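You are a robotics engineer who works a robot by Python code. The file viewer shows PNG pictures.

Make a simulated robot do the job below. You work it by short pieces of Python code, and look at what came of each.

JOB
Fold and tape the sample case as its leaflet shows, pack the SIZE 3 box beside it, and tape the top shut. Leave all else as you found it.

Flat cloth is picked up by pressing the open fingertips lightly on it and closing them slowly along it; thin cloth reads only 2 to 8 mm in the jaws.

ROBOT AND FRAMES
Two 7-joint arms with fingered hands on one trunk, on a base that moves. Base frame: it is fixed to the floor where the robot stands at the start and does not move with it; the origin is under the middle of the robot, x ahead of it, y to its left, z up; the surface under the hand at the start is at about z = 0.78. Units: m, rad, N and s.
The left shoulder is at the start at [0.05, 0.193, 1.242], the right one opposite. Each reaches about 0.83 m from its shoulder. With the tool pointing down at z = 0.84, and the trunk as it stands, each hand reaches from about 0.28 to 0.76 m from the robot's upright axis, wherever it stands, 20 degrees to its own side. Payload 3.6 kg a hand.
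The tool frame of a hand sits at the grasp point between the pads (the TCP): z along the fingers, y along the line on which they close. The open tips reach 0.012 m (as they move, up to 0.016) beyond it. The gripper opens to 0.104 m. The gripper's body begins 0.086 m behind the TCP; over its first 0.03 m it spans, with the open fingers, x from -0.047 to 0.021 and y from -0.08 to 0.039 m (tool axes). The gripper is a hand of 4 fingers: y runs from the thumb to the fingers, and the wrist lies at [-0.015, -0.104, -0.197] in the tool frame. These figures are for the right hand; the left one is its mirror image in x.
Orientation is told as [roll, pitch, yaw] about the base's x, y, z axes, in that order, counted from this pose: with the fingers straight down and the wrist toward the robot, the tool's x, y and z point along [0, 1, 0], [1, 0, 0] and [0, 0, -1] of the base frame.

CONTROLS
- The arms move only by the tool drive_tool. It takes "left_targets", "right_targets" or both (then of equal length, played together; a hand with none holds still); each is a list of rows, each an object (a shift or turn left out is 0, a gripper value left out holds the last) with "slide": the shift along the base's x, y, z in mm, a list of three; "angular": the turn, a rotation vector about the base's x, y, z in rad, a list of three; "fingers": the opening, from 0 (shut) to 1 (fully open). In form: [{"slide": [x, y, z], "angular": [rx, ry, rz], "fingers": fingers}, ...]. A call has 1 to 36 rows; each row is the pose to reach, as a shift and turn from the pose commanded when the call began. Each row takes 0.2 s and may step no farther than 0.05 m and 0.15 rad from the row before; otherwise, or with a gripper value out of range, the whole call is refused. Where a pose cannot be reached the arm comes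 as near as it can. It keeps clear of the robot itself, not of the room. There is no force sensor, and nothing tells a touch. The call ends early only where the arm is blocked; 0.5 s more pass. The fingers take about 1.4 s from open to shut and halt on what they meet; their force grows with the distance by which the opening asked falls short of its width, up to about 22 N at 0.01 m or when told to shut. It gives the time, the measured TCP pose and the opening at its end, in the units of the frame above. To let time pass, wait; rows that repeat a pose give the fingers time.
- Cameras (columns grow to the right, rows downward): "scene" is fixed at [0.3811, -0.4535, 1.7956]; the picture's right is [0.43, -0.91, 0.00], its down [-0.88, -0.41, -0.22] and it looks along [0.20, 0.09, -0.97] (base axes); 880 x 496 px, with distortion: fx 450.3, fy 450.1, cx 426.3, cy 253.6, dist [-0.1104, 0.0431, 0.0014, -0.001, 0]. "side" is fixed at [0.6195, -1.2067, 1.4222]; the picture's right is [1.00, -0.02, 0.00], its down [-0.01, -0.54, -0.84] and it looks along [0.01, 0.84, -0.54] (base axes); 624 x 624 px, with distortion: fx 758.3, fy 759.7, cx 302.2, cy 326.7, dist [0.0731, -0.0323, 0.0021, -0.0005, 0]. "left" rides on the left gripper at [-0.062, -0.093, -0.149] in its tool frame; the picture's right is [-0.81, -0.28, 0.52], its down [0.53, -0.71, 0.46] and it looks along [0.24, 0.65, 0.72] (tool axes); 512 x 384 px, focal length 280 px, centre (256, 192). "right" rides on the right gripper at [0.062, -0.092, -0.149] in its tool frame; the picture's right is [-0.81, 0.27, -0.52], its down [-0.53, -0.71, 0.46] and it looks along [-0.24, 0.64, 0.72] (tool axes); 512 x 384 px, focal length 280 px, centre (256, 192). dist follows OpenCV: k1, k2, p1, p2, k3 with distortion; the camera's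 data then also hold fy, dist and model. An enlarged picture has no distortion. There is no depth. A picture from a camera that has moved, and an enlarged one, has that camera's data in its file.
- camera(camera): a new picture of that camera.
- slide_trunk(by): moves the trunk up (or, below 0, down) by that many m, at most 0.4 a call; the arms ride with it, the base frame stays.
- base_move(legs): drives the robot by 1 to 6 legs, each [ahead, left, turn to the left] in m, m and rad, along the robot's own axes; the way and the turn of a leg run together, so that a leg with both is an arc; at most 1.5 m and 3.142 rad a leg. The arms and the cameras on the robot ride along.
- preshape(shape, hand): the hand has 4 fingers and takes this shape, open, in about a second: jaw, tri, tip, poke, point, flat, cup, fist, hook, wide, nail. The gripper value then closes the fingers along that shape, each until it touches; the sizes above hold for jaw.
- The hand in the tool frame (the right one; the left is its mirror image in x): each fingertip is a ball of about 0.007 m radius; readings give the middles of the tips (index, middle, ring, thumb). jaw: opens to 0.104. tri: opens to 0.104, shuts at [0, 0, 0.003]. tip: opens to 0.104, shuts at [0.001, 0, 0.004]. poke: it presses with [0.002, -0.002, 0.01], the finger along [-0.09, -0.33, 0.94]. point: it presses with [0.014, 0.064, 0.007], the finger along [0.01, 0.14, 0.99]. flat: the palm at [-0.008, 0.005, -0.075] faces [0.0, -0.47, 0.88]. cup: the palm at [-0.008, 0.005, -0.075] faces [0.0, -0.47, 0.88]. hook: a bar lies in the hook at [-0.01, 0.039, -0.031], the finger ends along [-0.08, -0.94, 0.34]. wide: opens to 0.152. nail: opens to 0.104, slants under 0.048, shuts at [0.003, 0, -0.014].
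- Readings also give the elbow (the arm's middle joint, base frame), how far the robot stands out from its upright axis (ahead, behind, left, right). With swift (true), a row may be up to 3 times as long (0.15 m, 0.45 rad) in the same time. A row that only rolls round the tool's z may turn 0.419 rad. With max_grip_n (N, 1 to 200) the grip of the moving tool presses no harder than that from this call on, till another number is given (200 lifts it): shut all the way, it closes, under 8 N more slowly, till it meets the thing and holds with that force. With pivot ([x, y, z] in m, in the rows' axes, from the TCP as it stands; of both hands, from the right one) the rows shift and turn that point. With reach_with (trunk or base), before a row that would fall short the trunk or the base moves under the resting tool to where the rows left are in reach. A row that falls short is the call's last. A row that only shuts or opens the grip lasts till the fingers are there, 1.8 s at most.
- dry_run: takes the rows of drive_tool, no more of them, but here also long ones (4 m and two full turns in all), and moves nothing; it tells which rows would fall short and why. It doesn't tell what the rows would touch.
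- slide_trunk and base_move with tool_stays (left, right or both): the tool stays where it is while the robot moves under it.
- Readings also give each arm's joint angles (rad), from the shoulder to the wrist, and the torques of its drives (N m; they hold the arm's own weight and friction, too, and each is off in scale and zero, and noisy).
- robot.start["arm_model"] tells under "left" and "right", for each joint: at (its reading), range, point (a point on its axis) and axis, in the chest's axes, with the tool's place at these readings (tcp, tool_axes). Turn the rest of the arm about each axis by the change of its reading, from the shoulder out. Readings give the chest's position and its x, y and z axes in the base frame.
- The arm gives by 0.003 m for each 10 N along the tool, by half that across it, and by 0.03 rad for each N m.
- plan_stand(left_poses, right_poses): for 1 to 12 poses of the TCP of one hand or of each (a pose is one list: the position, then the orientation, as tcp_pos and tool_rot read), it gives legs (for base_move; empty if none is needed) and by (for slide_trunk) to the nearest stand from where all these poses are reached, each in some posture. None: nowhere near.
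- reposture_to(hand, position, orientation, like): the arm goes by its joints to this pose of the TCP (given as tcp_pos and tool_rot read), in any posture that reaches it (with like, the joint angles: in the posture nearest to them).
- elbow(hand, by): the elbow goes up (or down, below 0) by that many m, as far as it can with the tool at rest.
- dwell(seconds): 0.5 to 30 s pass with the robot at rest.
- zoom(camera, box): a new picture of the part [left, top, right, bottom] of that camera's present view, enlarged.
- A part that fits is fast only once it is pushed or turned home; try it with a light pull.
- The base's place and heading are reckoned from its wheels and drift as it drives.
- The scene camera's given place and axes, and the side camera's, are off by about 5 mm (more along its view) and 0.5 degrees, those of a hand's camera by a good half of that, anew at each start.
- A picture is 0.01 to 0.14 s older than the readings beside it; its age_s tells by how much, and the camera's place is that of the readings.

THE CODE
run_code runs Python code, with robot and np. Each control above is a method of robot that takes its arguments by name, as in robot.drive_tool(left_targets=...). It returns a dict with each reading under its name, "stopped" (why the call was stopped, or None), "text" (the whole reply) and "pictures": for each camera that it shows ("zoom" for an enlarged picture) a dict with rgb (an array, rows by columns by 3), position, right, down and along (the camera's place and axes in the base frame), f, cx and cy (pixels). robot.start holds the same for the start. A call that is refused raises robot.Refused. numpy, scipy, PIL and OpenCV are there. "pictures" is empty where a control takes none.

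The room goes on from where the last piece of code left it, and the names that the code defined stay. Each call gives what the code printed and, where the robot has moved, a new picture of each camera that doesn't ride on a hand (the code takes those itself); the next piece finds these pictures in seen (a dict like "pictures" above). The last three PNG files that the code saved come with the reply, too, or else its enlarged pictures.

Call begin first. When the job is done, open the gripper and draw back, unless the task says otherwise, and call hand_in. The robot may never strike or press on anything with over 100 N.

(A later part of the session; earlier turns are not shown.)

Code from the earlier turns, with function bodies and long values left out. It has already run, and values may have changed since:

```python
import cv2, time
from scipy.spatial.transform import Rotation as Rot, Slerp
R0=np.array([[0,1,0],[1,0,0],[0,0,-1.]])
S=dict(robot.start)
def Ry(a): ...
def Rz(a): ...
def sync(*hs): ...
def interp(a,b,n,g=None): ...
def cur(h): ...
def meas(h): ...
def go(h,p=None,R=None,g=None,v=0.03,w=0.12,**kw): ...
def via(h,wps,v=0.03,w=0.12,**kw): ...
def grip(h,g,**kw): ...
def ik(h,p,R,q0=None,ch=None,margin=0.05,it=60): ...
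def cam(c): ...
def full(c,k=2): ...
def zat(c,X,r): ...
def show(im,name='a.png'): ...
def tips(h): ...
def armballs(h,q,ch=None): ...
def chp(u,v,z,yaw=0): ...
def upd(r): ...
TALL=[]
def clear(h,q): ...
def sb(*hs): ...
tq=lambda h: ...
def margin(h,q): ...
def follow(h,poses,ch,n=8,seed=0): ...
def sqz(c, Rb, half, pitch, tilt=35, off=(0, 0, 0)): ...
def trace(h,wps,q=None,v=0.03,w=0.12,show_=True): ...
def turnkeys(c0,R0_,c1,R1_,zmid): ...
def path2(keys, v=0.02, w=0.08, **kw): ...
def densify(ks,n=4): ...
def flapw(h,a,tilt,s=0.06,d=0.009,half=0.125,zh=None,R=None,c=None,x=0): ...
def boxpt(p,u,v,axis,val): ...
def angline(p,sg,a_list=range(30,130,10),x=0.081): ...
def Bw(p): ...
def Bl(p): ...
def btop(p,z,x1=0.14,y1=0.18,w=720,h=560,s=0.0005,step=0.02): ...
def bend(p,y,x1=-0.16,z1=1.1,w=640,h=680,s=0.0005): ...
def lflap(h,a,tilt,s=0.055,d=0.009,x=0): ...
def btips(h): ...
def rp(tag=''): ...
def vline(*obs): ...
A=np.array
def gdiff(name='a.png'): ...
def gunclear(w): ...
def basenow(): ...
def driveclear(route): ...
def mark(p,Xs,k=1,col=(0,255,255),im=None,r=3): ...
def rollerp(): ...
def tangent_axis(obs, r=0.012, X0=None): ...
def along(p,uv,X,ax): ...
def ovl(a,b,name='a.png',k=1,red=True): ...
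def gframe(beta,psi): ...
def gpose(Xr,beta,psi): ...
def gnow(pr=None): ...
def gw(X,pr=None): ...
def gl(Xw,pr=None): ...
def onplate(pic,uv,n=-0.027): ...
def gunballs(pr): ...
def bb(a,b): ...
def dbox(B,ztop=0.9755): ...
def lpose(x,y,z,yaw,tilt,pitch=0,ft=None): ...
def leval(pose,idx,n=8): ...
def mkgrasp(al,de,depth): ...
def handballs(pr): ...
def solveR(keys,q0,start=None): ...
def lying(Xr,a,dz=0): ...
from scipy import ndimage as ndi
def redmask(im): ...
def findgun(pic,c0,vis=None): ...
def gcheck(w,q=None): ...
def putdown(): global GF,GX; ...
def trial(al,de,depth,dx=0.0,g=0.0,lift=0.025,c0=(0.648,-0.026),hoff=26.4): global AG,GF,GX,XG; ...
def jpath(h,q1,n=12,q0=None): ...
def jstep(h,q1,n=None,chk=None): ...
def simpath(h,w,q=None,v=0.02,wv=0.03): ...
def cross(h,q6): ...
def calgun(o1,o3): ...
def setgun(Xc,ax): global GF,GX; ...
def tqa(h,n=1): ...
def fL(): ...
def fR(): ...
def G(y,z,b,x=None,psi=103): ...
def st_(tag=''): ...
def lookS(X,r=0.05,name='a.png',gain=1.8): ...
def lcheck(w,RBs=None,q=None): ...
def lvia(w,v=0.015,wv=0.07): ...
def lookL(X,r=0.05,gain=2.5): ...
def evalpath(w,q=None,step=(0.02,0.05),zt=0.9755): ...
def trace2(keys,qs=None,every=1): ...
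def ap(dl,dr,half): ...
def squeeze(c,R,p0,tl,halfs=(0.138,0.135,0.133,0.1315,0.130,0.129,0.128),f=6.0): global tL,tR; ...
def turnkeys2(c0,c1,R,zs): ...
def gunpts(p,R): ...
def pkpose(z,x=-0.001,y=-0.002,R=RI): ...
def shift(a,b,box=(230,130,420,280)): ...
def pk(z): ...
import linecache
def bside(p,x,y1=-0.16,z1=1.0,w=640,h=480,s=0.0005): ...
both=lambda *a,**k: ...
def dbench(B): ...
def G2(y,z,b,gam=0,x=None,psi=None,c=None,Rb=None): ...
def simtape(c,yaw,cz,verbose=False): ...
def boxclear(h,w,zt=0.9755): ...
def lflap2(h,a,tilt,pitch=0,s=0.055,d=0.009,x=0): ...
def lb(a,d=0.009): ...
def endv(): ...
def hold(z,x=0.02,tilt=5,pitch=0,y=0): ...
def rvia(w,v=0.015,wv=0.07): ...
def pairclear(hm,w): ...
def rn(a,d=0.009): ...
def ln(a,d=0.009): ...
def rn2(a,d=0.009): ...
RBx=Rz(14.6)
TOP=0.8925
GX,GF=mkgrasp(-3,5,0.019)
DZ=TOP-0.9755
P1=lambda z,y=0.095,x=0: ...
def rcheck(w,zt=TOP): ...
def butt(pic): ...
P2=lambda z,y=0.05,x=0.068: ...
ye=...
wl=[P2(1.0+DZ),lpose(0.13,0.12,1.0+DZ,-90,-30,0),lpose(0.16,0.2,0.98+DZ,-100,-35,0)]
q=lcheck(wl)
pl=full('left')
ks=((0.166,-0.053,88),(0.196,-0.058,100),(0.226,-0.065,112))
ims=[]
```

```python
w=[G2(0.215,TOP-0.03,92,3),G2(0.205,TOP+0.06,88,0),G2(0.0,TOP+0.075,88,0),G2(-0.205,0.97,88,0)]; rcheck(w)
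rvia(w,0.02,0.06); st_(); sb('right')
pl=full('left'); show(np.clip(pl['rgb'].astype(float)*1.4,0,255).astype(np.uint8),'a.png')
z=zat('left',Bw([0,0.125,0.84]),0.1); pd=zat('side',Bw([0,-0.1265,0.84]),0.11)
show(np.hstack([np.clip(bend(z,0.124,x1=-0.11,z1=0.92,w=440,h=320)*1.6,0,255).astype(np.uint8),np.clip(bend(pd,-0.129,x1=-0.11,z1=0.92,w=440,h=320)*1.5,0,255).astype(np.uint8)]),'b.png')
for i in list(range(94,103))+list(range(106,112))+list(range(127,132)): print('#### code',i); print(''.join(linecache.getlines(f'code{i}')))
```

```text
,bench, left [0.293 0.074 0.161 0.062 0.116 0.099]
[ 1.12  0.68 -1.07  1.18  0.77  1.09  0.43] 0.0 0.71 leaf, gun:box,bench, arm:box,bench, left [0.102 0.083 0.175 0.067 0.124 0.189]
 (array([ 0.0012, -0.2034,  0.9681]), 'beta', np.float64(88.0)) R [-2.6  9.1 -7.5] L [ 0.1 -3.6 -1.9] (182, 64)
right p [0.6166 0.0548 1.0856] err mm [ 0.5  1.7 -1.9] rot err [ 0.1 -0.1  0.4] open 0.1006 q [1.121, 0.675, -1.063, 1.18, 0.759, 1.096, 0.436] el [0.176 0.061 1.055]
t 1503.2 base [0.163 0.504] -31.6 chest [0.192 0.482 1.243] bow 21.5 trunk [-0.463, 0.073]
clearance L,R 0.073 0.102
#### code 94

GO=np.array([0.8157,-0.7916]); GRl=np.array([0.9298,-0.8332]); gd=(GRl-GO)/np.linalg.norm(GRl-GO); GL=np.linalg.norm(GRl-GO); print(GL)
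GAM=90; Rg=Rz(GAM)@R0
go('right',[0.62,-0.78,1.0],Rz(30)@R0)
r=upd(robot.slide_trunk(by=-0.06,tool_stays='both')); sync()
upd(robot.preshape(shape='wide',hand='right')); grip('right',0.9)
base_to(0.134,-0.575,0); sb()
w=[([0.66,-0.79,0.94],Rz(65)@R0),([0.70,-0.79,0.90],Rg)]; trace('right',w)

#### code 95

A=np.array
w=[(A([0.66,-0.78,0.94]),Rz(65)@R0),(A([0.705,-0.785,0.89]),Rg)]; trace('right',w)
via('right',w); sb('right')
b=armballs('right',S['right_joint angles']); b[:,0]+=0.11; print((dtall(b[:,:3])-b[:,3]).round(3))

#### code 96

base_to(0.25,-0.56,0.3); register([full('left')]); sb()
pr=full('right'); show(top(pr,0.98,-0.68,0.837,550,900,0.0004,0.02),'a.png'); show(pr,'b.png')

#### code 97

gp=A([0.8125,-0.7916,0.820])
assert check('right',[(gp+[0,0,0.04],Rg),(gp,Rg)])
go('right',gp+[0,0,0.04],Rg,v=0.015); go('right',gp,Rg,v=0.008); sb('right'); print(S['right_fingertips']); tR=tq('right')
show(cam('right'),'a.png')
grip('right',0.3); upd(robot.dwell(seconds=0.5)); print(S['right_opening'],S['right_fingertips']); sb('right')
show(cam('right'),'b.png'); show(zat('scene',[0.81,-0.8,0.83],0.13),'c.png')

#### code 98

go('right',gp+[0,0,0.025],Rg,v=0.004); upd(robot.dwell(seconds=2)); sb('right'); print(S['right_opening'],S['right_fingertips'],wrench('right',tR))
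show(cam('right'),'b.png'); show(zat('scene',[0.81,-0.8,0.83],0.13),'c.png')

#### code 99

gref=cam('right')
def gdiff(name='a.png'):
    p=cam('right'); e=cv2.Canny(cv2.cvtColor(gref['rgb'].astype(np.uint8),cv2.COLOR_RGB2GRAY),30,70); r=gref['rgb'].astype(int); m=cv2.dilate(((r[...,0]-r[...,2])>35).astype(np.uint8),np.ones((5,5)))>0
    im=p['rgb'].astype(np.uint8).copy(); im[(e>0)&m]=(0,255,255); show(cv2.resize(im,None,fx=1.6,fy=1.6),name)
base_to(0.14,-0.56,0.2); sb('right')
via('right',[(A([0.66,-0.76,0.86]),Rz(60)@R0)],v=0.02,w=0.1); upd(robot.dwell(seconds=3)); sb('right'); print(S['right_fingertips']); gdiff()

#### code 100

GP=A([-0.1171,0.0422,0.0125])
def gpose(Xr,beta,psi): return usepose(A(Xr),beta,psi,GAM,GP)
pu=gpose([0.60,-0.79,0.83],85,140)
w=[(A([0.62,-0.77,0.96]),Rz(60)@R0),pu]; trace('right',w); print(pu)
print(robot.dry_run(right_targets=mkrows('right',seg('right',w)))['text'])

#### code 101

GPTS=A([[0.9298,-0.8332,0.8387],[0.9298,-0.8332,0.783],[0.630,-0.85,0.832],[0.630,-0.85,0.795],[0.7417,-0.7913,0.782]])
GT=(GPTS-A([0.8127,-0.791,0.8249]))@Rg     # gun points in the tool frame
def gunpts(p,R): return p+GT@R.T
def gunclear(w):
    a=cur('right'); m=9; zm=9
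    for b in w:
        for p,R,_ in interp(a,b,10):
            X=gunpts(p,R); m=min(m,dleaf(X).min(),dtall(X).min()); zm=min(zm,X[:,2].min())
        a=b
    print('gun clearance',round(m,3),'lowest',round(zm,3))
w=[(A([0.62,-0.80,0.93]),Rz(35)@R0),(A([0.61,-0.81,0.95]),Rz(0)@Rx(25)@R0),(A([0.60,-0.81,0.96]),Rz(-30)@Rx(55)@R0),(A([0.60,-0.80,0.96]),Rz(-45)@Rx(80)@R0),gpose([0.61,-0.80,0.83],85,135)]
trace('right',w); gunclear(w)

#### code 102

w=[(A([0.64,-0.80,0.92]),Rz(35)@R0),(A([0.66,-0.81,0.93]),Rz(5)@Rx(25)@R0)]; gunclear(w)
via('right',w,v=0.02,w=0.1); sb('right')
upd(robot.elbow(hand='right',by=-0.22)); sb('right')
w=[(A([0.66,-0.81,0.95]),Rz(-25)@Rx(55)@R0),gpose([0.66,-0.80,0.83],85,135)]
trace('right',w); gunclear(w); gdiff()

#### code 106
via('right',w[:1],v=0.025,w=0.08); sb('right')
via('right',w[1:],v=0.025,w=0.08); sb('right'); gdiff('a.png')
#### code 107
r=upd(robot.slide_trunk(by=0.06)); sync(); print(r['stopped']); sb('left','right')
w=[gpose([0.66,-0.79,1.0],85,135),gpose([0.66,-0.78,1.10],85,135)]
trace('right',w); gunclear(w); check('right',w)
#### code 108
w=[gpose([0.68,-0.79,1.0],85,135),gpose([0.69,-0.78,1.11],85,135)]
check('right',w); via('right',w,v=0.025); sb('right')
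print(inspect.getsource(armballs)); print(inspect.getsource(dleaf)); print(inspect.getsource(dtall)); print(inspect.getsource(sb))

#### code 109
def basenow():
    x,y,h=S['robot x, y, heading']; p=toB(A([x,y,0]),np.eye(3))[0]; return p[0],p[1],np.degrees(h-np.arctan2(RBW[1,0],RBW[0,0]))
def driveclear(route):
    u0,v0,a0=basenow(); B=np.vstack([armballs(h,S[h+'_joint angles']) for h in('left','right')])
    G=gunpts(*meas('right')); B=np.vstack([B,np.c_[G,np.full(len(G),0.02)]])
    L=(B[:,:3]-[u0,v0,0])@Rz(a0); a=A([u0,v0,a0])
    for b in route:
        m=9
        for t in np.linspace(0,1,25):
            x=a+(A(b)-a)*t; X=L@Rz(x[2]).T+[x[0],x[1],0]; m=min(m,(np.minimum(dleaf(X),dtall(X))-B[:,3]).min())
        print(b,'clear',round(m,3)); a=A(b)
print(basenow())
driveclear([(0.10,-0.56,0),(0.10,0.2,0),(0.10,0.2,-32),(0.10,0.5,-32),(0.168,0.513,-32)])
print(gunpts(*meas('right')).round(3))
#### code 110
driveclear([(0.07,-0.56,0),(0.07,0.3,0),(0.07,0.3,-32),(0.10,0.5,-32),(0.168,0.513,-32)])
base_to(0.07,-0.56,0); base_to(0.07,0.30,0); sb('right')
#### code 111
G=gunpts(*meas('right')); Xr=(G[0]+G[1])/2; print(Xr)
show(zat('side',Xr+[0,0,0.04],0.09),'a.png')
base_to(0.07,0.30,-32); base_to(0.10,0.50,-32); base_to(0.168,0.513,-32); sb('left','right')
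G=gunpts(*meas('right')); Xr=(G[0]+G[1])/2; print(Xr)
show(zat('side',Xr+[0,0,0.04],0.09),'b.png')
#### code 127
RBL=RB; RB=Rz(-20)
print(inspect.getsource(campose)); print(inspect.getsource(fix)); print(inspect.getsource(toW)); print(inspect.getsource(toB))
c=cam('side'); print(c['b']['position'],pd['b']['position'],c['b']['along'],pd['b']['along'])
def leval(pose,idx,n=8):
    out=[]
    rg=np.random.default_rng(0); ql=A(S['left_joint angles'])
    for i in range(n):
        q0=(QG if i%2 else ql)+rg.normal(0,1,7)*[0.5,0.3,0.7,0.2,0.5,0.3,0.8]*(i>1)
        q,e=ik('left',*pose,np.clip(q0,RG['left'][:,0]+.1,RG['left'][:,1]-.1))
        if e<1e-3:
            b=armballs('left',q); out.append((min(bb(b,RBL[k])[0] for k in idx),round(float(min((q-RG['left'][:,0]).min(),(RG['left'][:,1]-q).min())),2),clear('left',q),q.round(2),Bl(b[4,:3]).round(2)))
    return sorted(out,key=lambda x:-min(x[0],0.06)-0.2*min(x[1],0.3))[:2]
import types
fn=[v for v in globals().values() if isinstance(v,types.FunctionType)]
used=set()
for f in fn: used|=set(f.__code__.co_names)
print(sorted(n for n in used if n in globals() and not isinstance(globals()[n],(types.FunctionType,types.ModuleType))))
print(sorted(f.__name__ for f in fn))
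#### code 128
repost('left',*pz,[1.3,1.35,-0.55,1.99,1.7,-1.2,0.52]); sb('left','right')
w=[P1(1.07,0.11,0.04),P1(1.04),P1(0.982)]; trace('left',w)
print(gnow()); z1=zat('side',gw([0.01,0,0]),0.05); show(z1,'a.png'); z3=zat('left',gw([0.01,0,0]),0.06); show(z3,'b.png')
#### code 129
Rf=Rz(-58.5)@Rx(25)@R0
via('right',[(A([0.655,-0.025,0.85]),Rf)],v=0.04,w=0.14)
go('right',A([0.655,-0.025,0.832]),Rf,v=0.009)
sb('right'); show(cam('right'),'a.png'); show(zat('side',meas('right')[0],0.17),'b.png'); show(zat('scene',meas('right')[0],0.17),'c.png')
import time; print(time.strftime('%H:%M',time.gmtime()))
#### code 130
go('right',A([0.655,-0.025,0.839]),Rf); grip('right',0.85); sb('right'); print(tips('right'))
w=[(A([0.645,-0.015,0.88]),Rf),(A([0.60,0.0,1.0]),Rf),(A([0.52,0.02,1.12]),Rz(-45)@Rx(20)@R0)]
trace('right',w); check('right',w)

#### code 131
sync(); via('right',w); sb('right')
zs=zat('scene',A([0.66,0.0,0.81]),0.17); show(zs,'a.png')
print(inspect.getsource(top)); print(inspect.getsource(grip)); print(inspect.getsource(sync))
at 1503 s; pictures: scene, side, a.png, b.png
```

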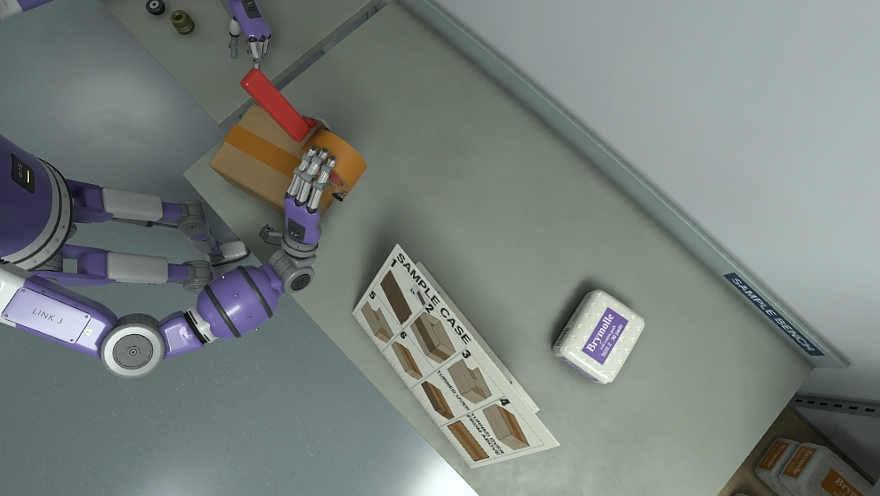

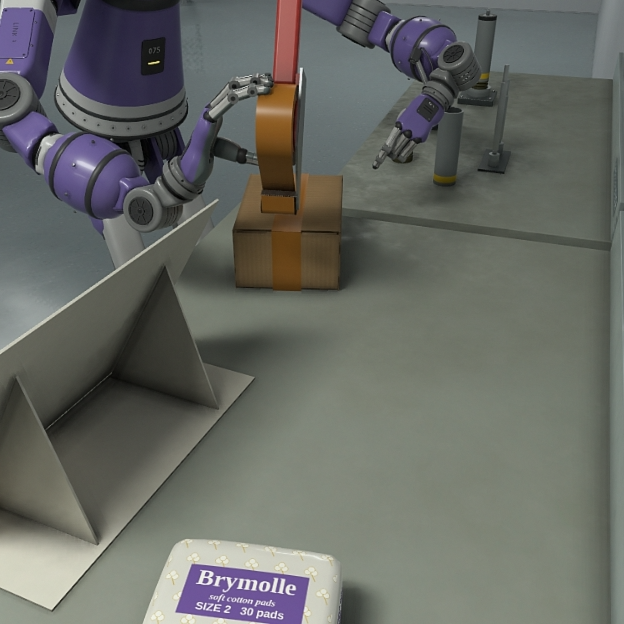

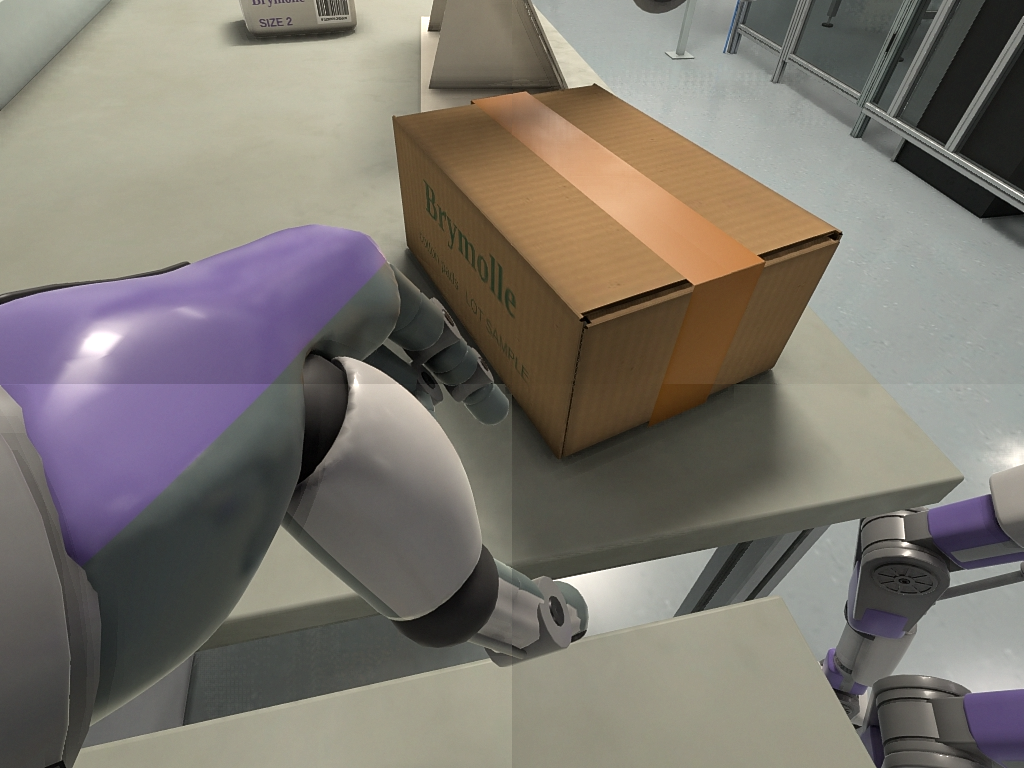

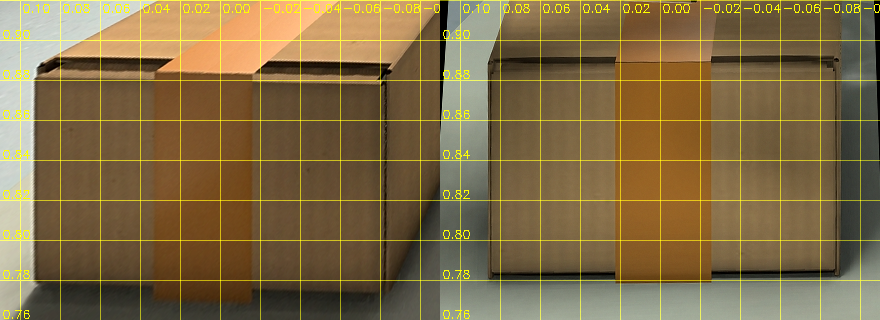

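```python
wl=[lpose(0.15,0.2,0.98,-90,-30,0),lpose(0.12,0.19,1.06,-60,-25,0)]; q=lcheck(wl); lvia(wl,0.025,0.09)
rvia([G2(-0.205,1.02,88,0)],0.02)
r=upd(robot.slide_trunk(by=-0.05)); upd(robot.dwell(seconds=0.8)); sync(); sb('left','right'); print(gnow(),butt(cam('right')))
AG=10.0; XG=A([0.655,-0.012])-0.121*A([np.cos(np.radians(AG)),np.sin(np.radians(AG))])
pe=lying(XG,AG,0.07); c0=cur('right'); res_=[]
for yw_ in (-40,-32,-25,-15):
    m_=interp(c0,pe,2)[0]; mid=(m_[0]+[0.045,0,0.03],Rz(yw_)@m_[1]); r_2=evalpath([mid,pe,lying(XG,AG,0.0)],zt=TOP); res_.append((mid,r_2)); print(yw_,r_2)
```

```text
[ 1.07  1.13 -0.69  1.63  1.96 -1.24 -0.38] 0.0 0.09 right,leaf/tall [0.275 0.087] el [0.12 0.55 1.13]
[ 1.09  1.42 -0.66  2.17  1.58 -0.92  0.55] 0.0 0.16 right,leaf/tall [0.272 0.166] el [0.11 0.61 1.2 ]
left p [0.6419 0.459  1.0143] err mm [0. 0. 0.] rot err [0. 0. 0.] open 0.0632 q [0.876, 1.422, -0.314, 2.232, 1.569, -0.96, 0.579] el [0.524 0.867 1.14 ]
right p [0.6169 0.0544 1.0869] err mm [0. 0. 0.] rot err [0. 0. 0.] open 0.1014 q [1.007, 0.639, -0.6, 1.436, 0.428, 0.799, 0.606] el [0.16 0.07 0.97]
t 1508.7 base [0.163 0.504] -31.6 chest [0.206 0.473 1.19 ] bow 27.1 trunk [-0.413, 0.123]
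clearance L,R 0.206 0.102
(array([ 0.0015, -0.2037,  0.9694]), 'beta', np.float64(88.1), 'axis y,z deg', array([0.3, 0.2])) (184, 62)
-40 (array([ 1.24,  0.29, -0.28,  1.02,  0.82, -1.08, -0.63]), np.float64(0.08), 0.0, np.float64(0.3), array([0.076, 0.058, 0.034, 0.047, 0.079]))
-32 (array([ 1.29,  0.4 , -0.53,  1.02,  1.  , -0.97, -0.54]), np.float64(0.08), 0.0, np.float64(0.56), array([0.073, 0.058, 0.016, 0.046, 0.071]))
-25 (array([ 1.37,  0.49, -0.78,  1.02,  1.17, -0.86, -0.46]), np.float64(0.08), 0.0, np.float64(0.77), array([0.076, 0.058, 0.034, 0.047, 0.085]))
-15 (array([ 1.61,  0.6 , -1.35,  1.02,  1.55, -0.61, -0.38]), np.float64(0.09), 0.0, np.float64(0.86), array([0.076, 0.058, 0.034, 0.047, 0.086]))
at 1509 s; pictures: scene, side
```

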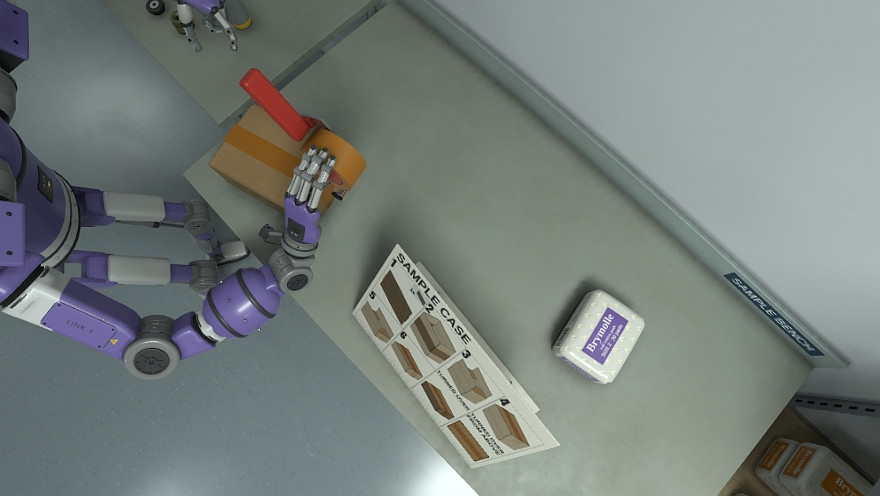

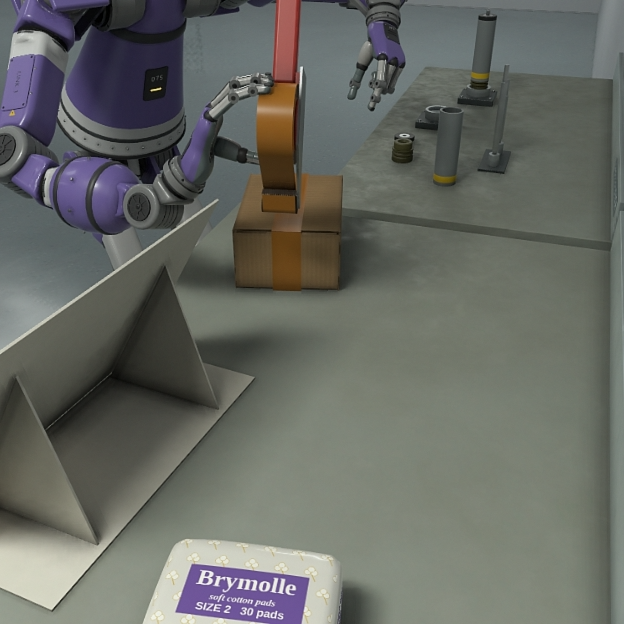

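```python
F=gframe(90,104.6); rc=GX+GF@[0.121,0,0]; GF=GF@F.T@Rot.from_rotvec(RBx[:,1]*np.radians(2)).as_matrix()@F; GX=rc-GF@[0.121,0,0]
pe=lying(XG,AG,0.07); m_=interp(c0,pe,2)[0]; mid=(m_[0]+[0.045,0,0.03],Rz(-30)@m_[1]); r_2=evalpath([mid,pe],zt=TOP); print(r_2)
assert r_2[0][5]<0 and r_2[1]<0.12 and r_2[4].min()>0.03
via('right',[mid,pe],v=0.025,w=0.09); sb('right'); print(butt(cam('right')))
go('right',*lying(XG,AG,0.02),v=0.015); upd(robot.dwell(seconds=0.5)); tR=tq('right')
for dz in (0.010,0.006,0.003,0.0,-0.002,-0.004):
    go('right',*lying(XG,AG,dz),v=0.004); f=fR(); print(dz,f,butt(cam('right')))
    if f[2]>4.5: break
show(zat('side',meas('right')[0]+[0.02,0,0],0.17),'a.png')
```

```text
(array([ 1.36,  0.5 , -0.59,  1.18,  1.06, -1.04, -0.39]), np.float64(0.08), 0.0, np.float64(0.62), array([0.078, 0.061, 0.074, 0.058, 0.085]))
right p [ 0.6509 -0.0088  0.8876] err mm [ 0.2 -1.2  0.3] rot err [0.  0.1 0.2] open 0.1017 q [1.365, 0.499, -0.599, 1.173, 1.066, -1.044, -0.396] el [0.252 0.063 1.022]
t 1513.4 base [0.163 0.504] -31.6 chest [0.206 0.473 1.19 ] bow 27.1 trunk [-0.413, 0.123]
clearance L,R 0.206 0.05
(181, 66)
0.01 [-0.1  0.2  0.7] (180, 66)
0.006 [-0.7  0.2  0.9] (182, 66)
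0.003 [ 0.6 -0.4  1.7] (183, 63)
0.0 [-0.1 -0.6  6. ] (183, 61)
at 1518 s; pictures: scene, side, a.png
```

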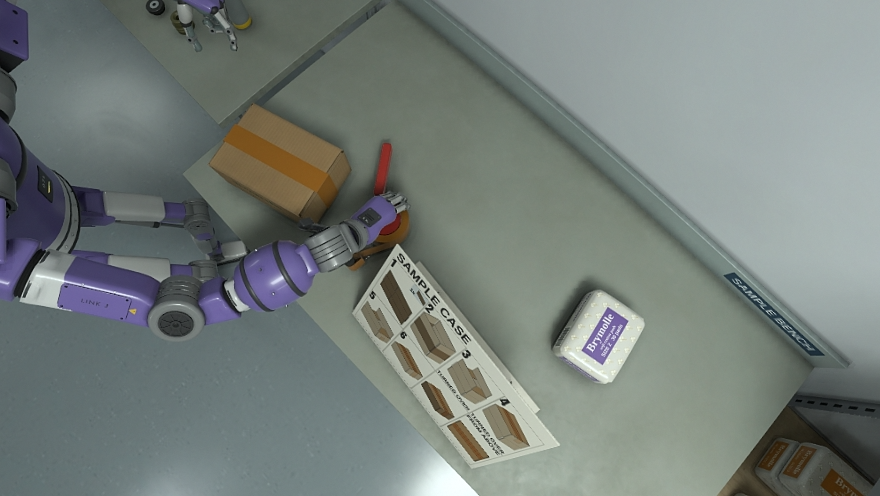

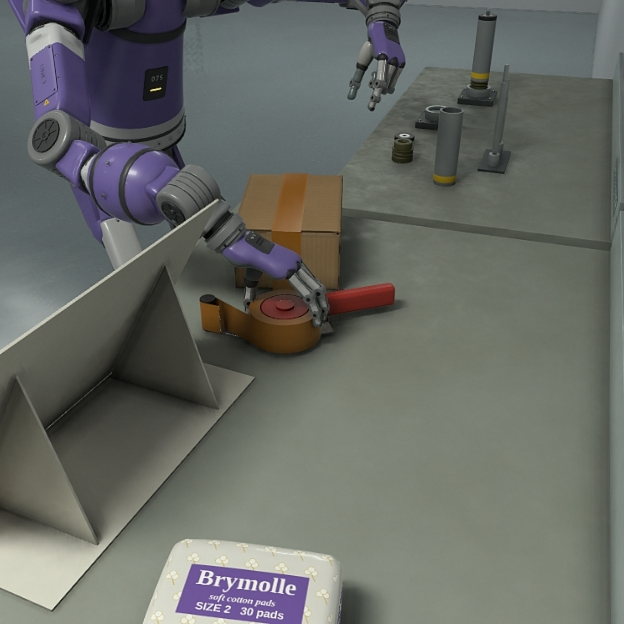

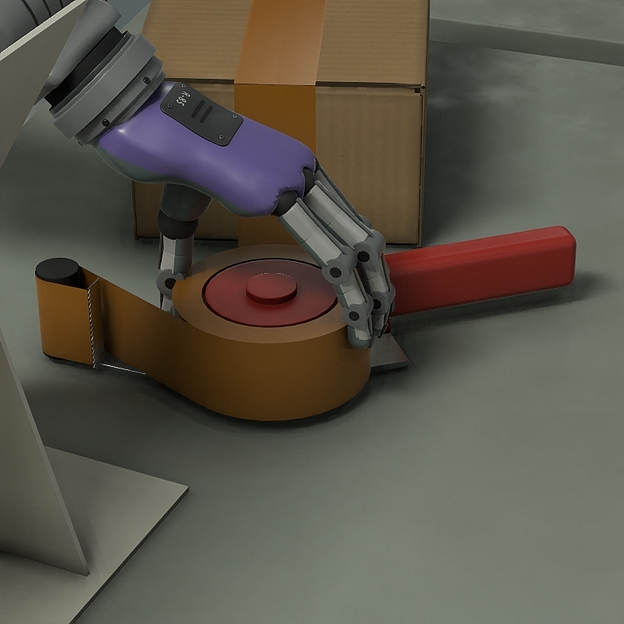

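```python
grip('right',0.92); go('right',*lying(XG,AG,0.05),v=0.02); GX,GF=mkgrasp(-10,5,0.018); go('right',*lying(XG,AG,0.06),v=0.02); upd(robot.dwell(seconds=0.6))
c,hd,n_=findgun(full('right'),A([0.655,-0.012])); print(c,hd,n_); AG=hd-26.4; XG=c-0.121*A([np.cos(np.radians(AG)),np.sin(np.radians(AG))])
for al in (-70,-80,-90):
    GX,GF=mkgrasp(al,8,0.023); print(al); boxclear('right',[lying(XG,AG,0.06),lying(XG,AG,0.0)],TOP)
GX,GF=mkgrasp(-10,5,0.018)
```

```text
[ 0.6536 -0.0153] 33.99415535488772 3840
-70
r [ 1.33  0.24 -0.65  1.24 -0.02 -1.43  1.01] 0.0 box (0.073, 15) leaf 0.063 bench (0.086, 15)
r [ 1.28  0.22 -0.68  1.12 -0.07 -1.28  1.08] 0.0 box (0.035, 13) leaf 0.101 bench (0.026, 15)
-80
r [ 1.37  0.17 -0.66  1.14 -0.11 -1.51  1.15] 0.0 box (0.073, 15) leaf 0.063 bench (0.086, 15)
r [ 1.32  0.15 -0.69  1.01 -0.15 -1.37  1.23] 0.0 box (0.034, 7) leaf 0.102 bench (0.026, 15)
-90
r [ 1.43  0.1  -0.66  1.   -0.18 -1.58  1.29] 0.0 box (0.073, 15) leaf 0.063 bench (0.086, 15)
r [ 1.39  0.07 -0.68  0.85 -0.21 -1.43  1.37] 0.0 box (0.035, 10) leaf 0.102 bench (0.026, 15)
at 1522 s; pictures: scene, side, 2349_zoom.png, 2350_zoom.png, 2351_zoom.png
```

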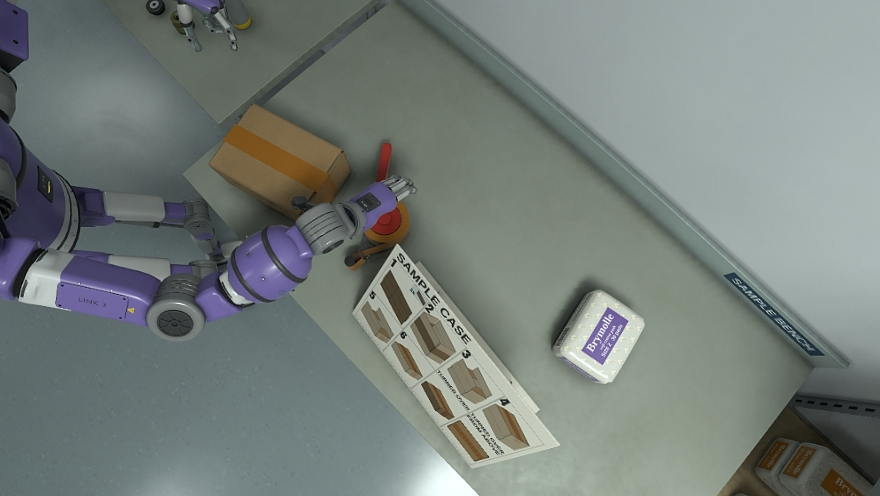

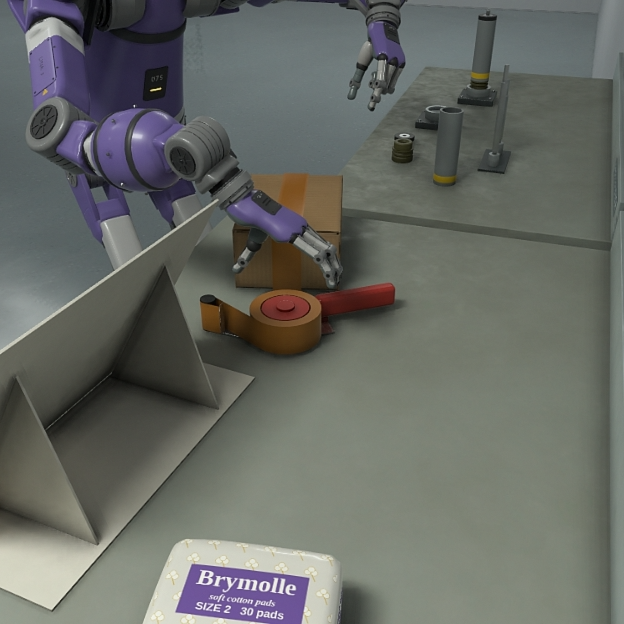

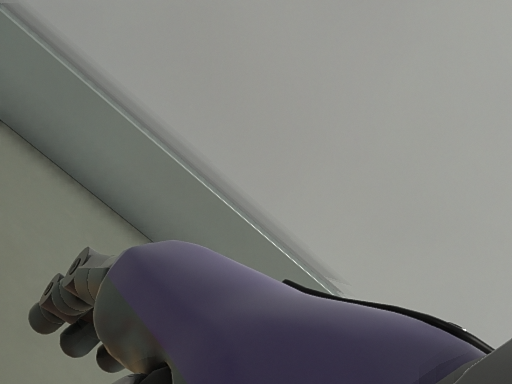

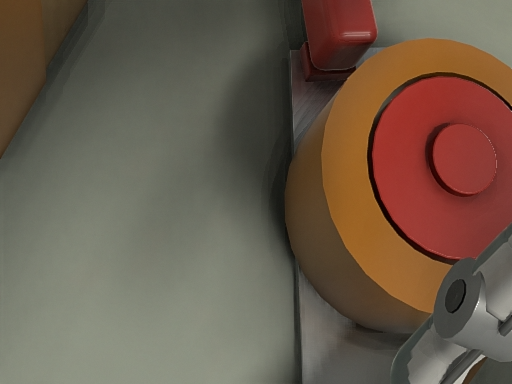

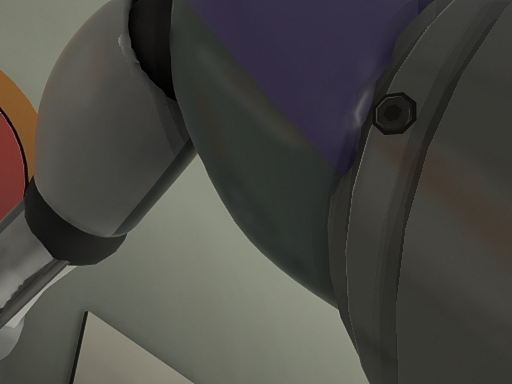

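```python
GX,GF=mkgrasp(-88,7,0.023)
go('right',*lying(XG,AG,0.06),v=0.02,w=0.1); upd(robot.dwell(seconds=0.5)); print(tips('right')); show(full('right'),'a.png')
go('right',*lying(XG,AG,0.03),v=0.01); upd(robot.dwell(seconds=0.5)); tR=tq('right')
for dz in (0.018,0.009,0.0):
    go('right',*lying(XG,AG,dz),v=0.005); f=fR(); print(dz,f)
    if np.linalg.norm(f)>5: break
print(tips('right')); sb('right'); show(zat('side',meas('right')[0]+[0.0,0,0.05],0.2),'b.png'); show(full('right'),'c.png')
```

```text
[[ 0.6774 -0.0877  0.8932]
 [ 0.6602 -0.0904  0.8921]
 [ 0.6448 -0.0938  0.8962]
 [ 0.6449  0.0626  0.8743]]
0.018 [ 0.3 -0.3 -0.4]
0.009 [-0.5 -0.2 -0.2]
0.0 [-0.4 -0.1  0. ]
[[ 0.6776 -0.0886  0.8326]
 [ 0.6605 -0.0913  0.8316]
 [ 0.645  -0.0947  0.8357]
 [ 0.6452  0.0617  0.8138]]
right p [ 0.6586 -0.0152  0.8145] err mm [ 0.1 -0.7  1. ] rot err [0.3 0.1 0.3] open 0.1411 q [1.384, 0.096, -0.696, 0.881, -0.152, -1.421, 1.332] el [0.337 0.155 1.006]
t 1529.8 base [0.163 0.504] -31.6 chest [0.206 0.473 1.191] bow 27.1 trunk [-0.413, 0.123]
clearance L,R 0.207 0.114
at 1530 s; pictures: scene, side, a.png, b.png, c.png
```

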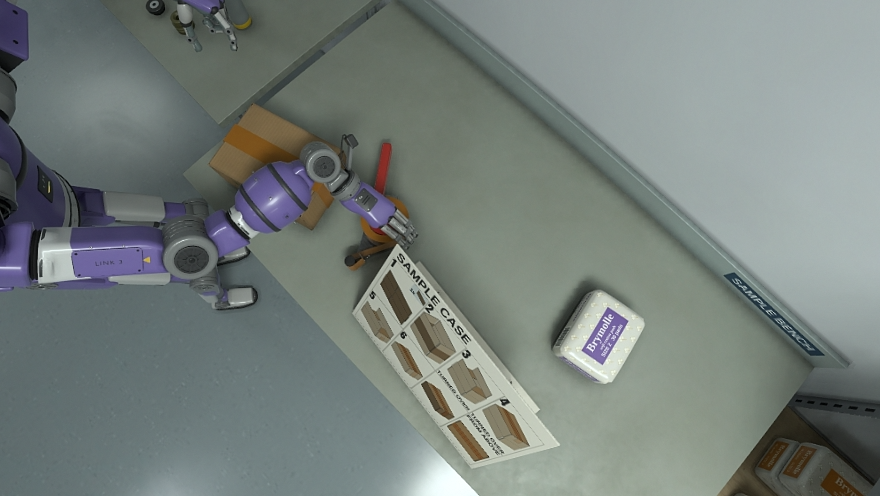

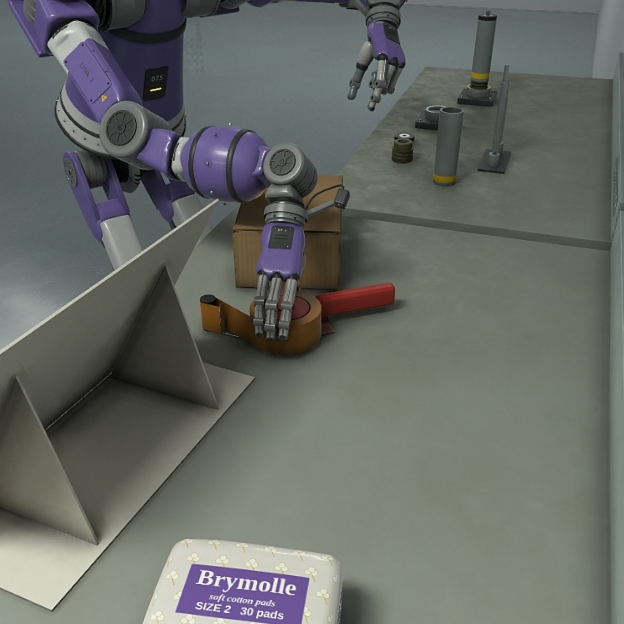

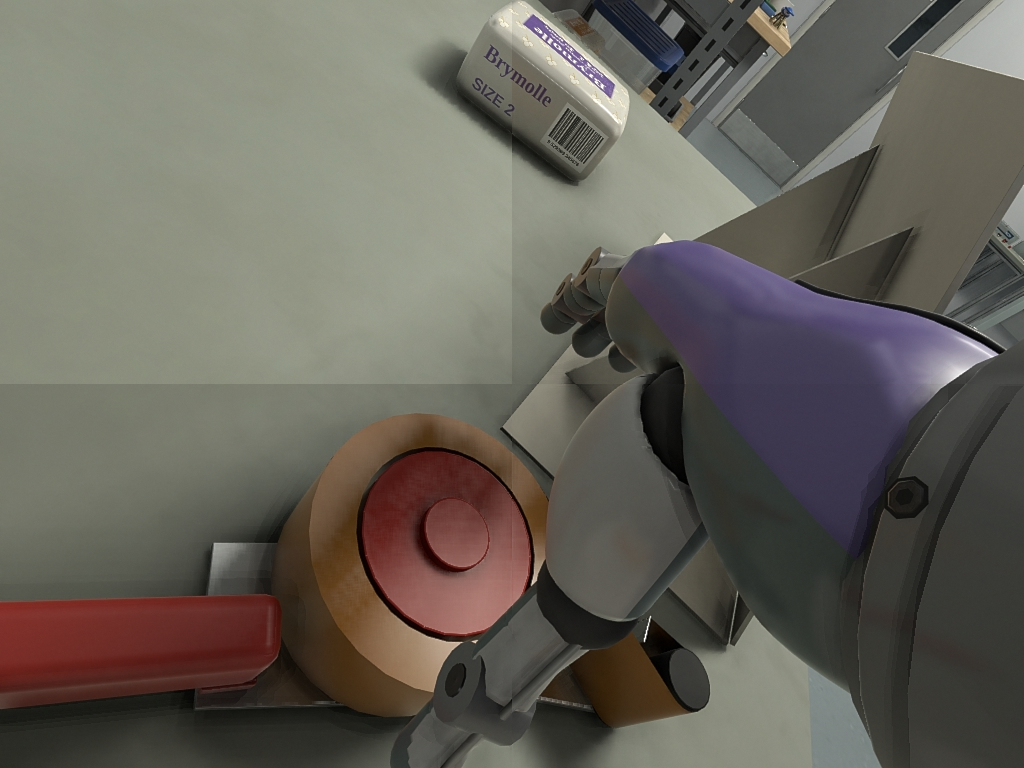

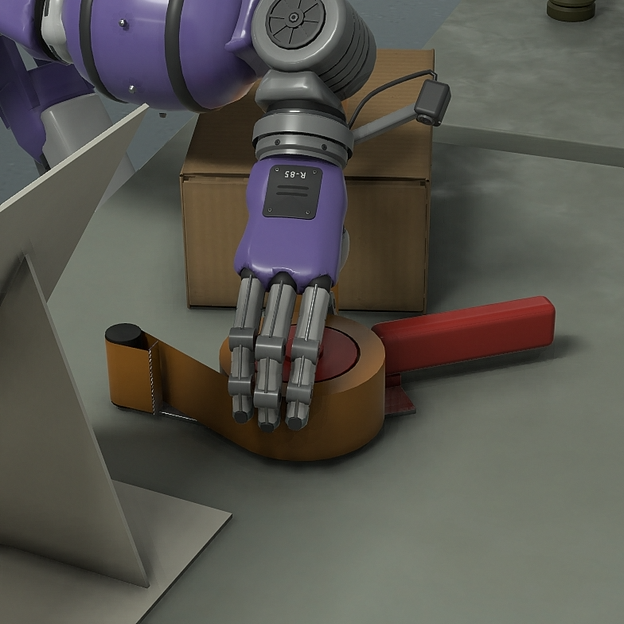

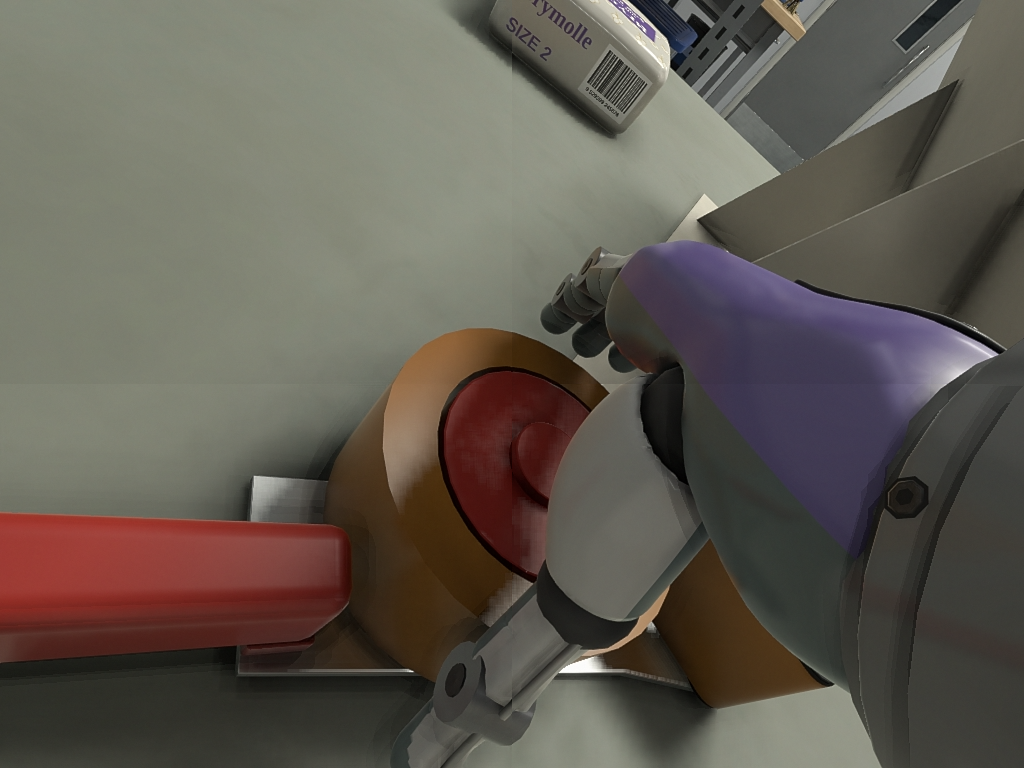

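```python
GX,GF=mkgrasp(-88,7,0.025); go('right',*lying(XG,AG,0.0),v=0.004)
grip('right',0.78); grip('right',0.0); upd(robot.dwell(seconds=1.5)); g0=full('right'); print(S['right_opening'],(0.8365-tips('right')[:,2]).round(3),A(S['right_fingertips'])[:,1])
def hedge(p):
    m=ndi.binary_opening(redmask(p['rgb']),iterations=2); k=p['rgb'].shape[1]//512; out=[]
    for x in (4,60,130):
        ys=np.nonzero(m[:,x*k:(x+3)*k].all(1))[0]; ys=ys[ys>200*k]; out.append((ys.min()/k,ys.max()/k) if len(ys) else None)
    return out
print(hedge(g0))
go('right',*lying(XG,AG,0.025),v=0.008); upd(robot.dwell(seconds=1.5)); g1=full('right'); print(hedge(g1))
upd(robot.dwell(seconds=15)); g2=full('right'); print(hedge(g2)); ovl(g0,g2,'a.png'); show(zat('side',meas('right')[0]+[0.02,0,0],0.17),'b.png')
```

```text
0.0996 [0.014 0.019 0.017 0.032] [ 0.066   0.0626  0.0579 -0.054 ]
[(np.float64(242.0), np.float64(299.5)), (np.float64(245.5), np.float64(313.5)), (np.float64(250.5), np.float64(310.0))]
[(np.float64(248.5), np.float64(306.0)), (np.float64(251.0), np.float64(318.5)), (np.float64(254.5), np.float64(314.0))]
[(np.float64(247.0), np.float64(304.5)), (np.float64(250.0), np.float64(318.0)), (np.float64(254.0), np.float64(314.0))]
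at 1553 s; pictures: scene, side, a.png, b.png
```

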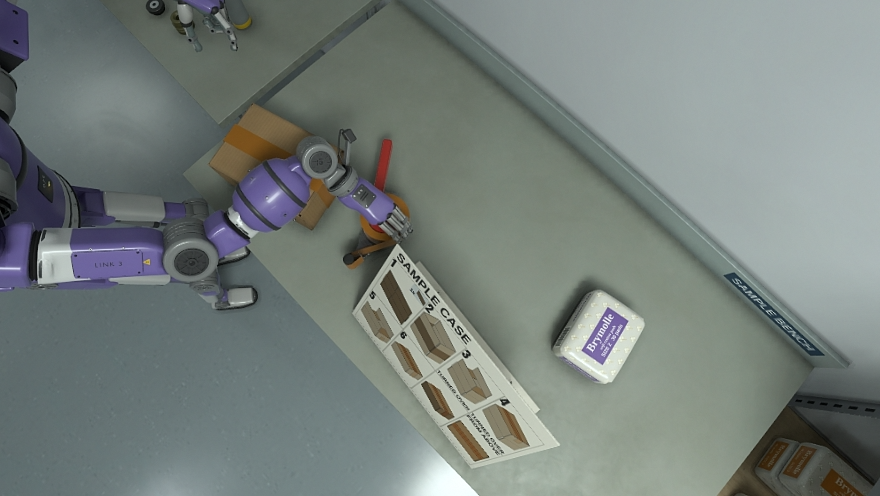

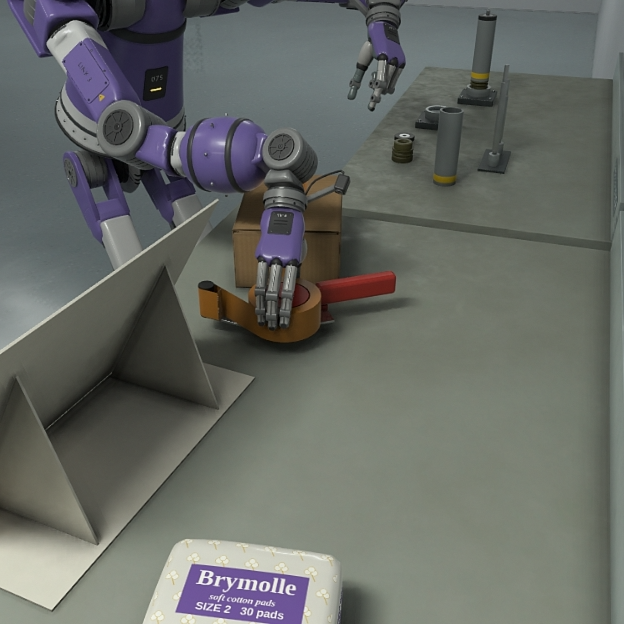

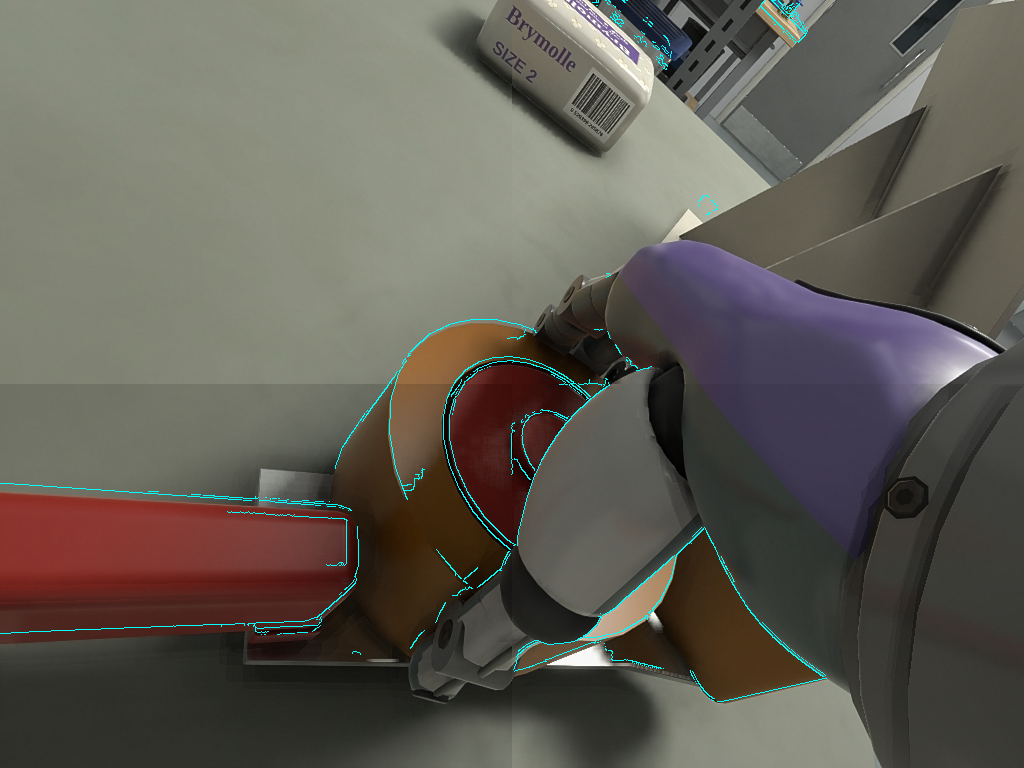

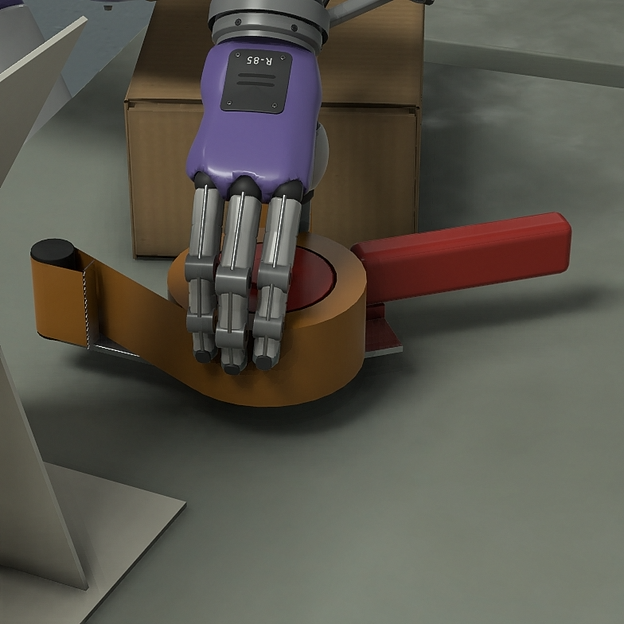

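```python
def atroll(c,a,dz):
    return lying(A(c[:2])-0.121*A([np.cos(np.radians(a)),np.sin(np.radians(a))]),a,dz)
def gunpts(p,R): return gunballs((p,R))[:,:3]
w=[atroll((0.654,-0.005),AG,0.10),atroll((0.655,0.03),AG+5,0.17),atroll((0.66,0.09),AG+35,0.22)]
print(evalpath(w,zt=TOP))
ch=chp(0.163,0.504,1.29,-31.6)
for r_,l_,z_,yw_ in ((0.55,-0.2,1.12,0),(0.6,-0.2,1.12,0),(0.6,-0.2,1.12,20),(0.62,-0.15,1.12,20)):
    c_=A([0.163,0.504,0])+Rz(-31.6)@[r_,l_,0]; b=atroll(c_,-31.6+yw_+88,z_-0.8125); q,e=ik('right',*b,A([1.5,0.5,-0.6,1.6,0.8,-1.5,0.3]),ch); print(c_.round(2),q.round(2),round(e,3),armballs('right',q,ch)[4].round(2))
print(TALL)
```

```text
(array([ 1.5 ,  0.18, -0.63,  1.59,  0.17, -1.81,  0.78]), np.float64(0.06), 0.0, np.float64(0.16), array([0.082, 0.053, 0.081, 0.094, 0.066]))
[0.53 0.05 0.  ] [ 1.14  0.69 -0.6   1.93  0.64 -1.6   0.68] 0.0 [0.17 0.05 1.15 0.07]
[0.57 0.02 0.  ] [ 1.22  0.61 -0.64  1.7   0.62 -1.52  0.59] 0.0 [0.2  0.06 1.16 0.07]
[0.57 0.02 0.  ] [ 1.21  0.65 -0.57  1.62  0.89 -1.38  0.2 ] 0.0 [0.19 0.05 1.16 0.07]
[0.61 0.05 0.  ] [ 1.28  0.52 -0.65  1.54  0.81 -1.38  0.25] 0.0 [0.23 0.07 1.16 0.07]
[(np.float64(0.7752), np.float64(0.688), np.float64(0.9333004878324207), 0.025), (np.float64(0.8679), np.float64(0.8449), np.float64(0.9887671246573688), 0.012), (np.float64(0.7569), np.float64(1.3533), np.float64(0.9967142349042644), 0.03), (0.68, -1.05, 2.0, 0.025), (0.85, -1.06, 2.0, 0.025), (1.0, -1.06, 2.0, 0.025)]
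at 1553 s; pictures: none, as the robot has not moved
```

```python
via('right',w,v=0.018,w=0.07); print(hedge(cam('right')))
r=upd(robot.slide_trunk(by=0.09)); upd(robot.dwell(seconds=0.8)); sync(); print(r['stopped']); sb('left','right')
w=[atroll((0.60,0.05),-31.6+15+88,0.32)]; print(evalpath(w,zt=TOP))
wl=[(A([0.72,0.42,1.16]),Rz(-35)@Ry(-10)@R0)]; lcheck(wl)
```

```text
[(np.float64(249.0), np.float64(319.0)), (np.float64(252.0), np.float64(303.0)), (np.float64(256.0), np.float64(301.0))]
None
left p [0.6402 0.4592 1.1043] err mm [0. 0. 0.] rot err [0. 0. 0.] open 0.0632 q [0.771, 1.204, -0.356, 2.096, 1.47, -1.122, 0.524] el [0.513 0.848 1.192]
right p [0.6629 0.0922 1.122 ] err mm [0. 0. 0.] rot err [0. 0. 0.] open 0.0993 q [1.264, 0.033, -0.461, 1.398, -0.005, -1.686, 0.609] el [0.328 0.178 1.139]
t 1559.2 base [0.163 0.504] -31.6 chest [0.173 0.494 1.288] bow 14.5 trunk [-0.503, 0.033]
clearance L,R 0.272 0.194
(array([ 1.16,  0.27, -0.28,  1.61,  0.48, -1.64,  0.11]), np.float64(0.05), 0.0, np.float64(0.33), array([0.093, 0.201, 0.313, 0.17 , 0.217]))
[ 1.23  0.92 -0.63  2.07  0.85 -1.53  0.73] 0.0 0.1 right,leaf/tall [0.11  0.253] el [0.13 0.5  1.19]
at 1559 s; pictures: scene, side
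```

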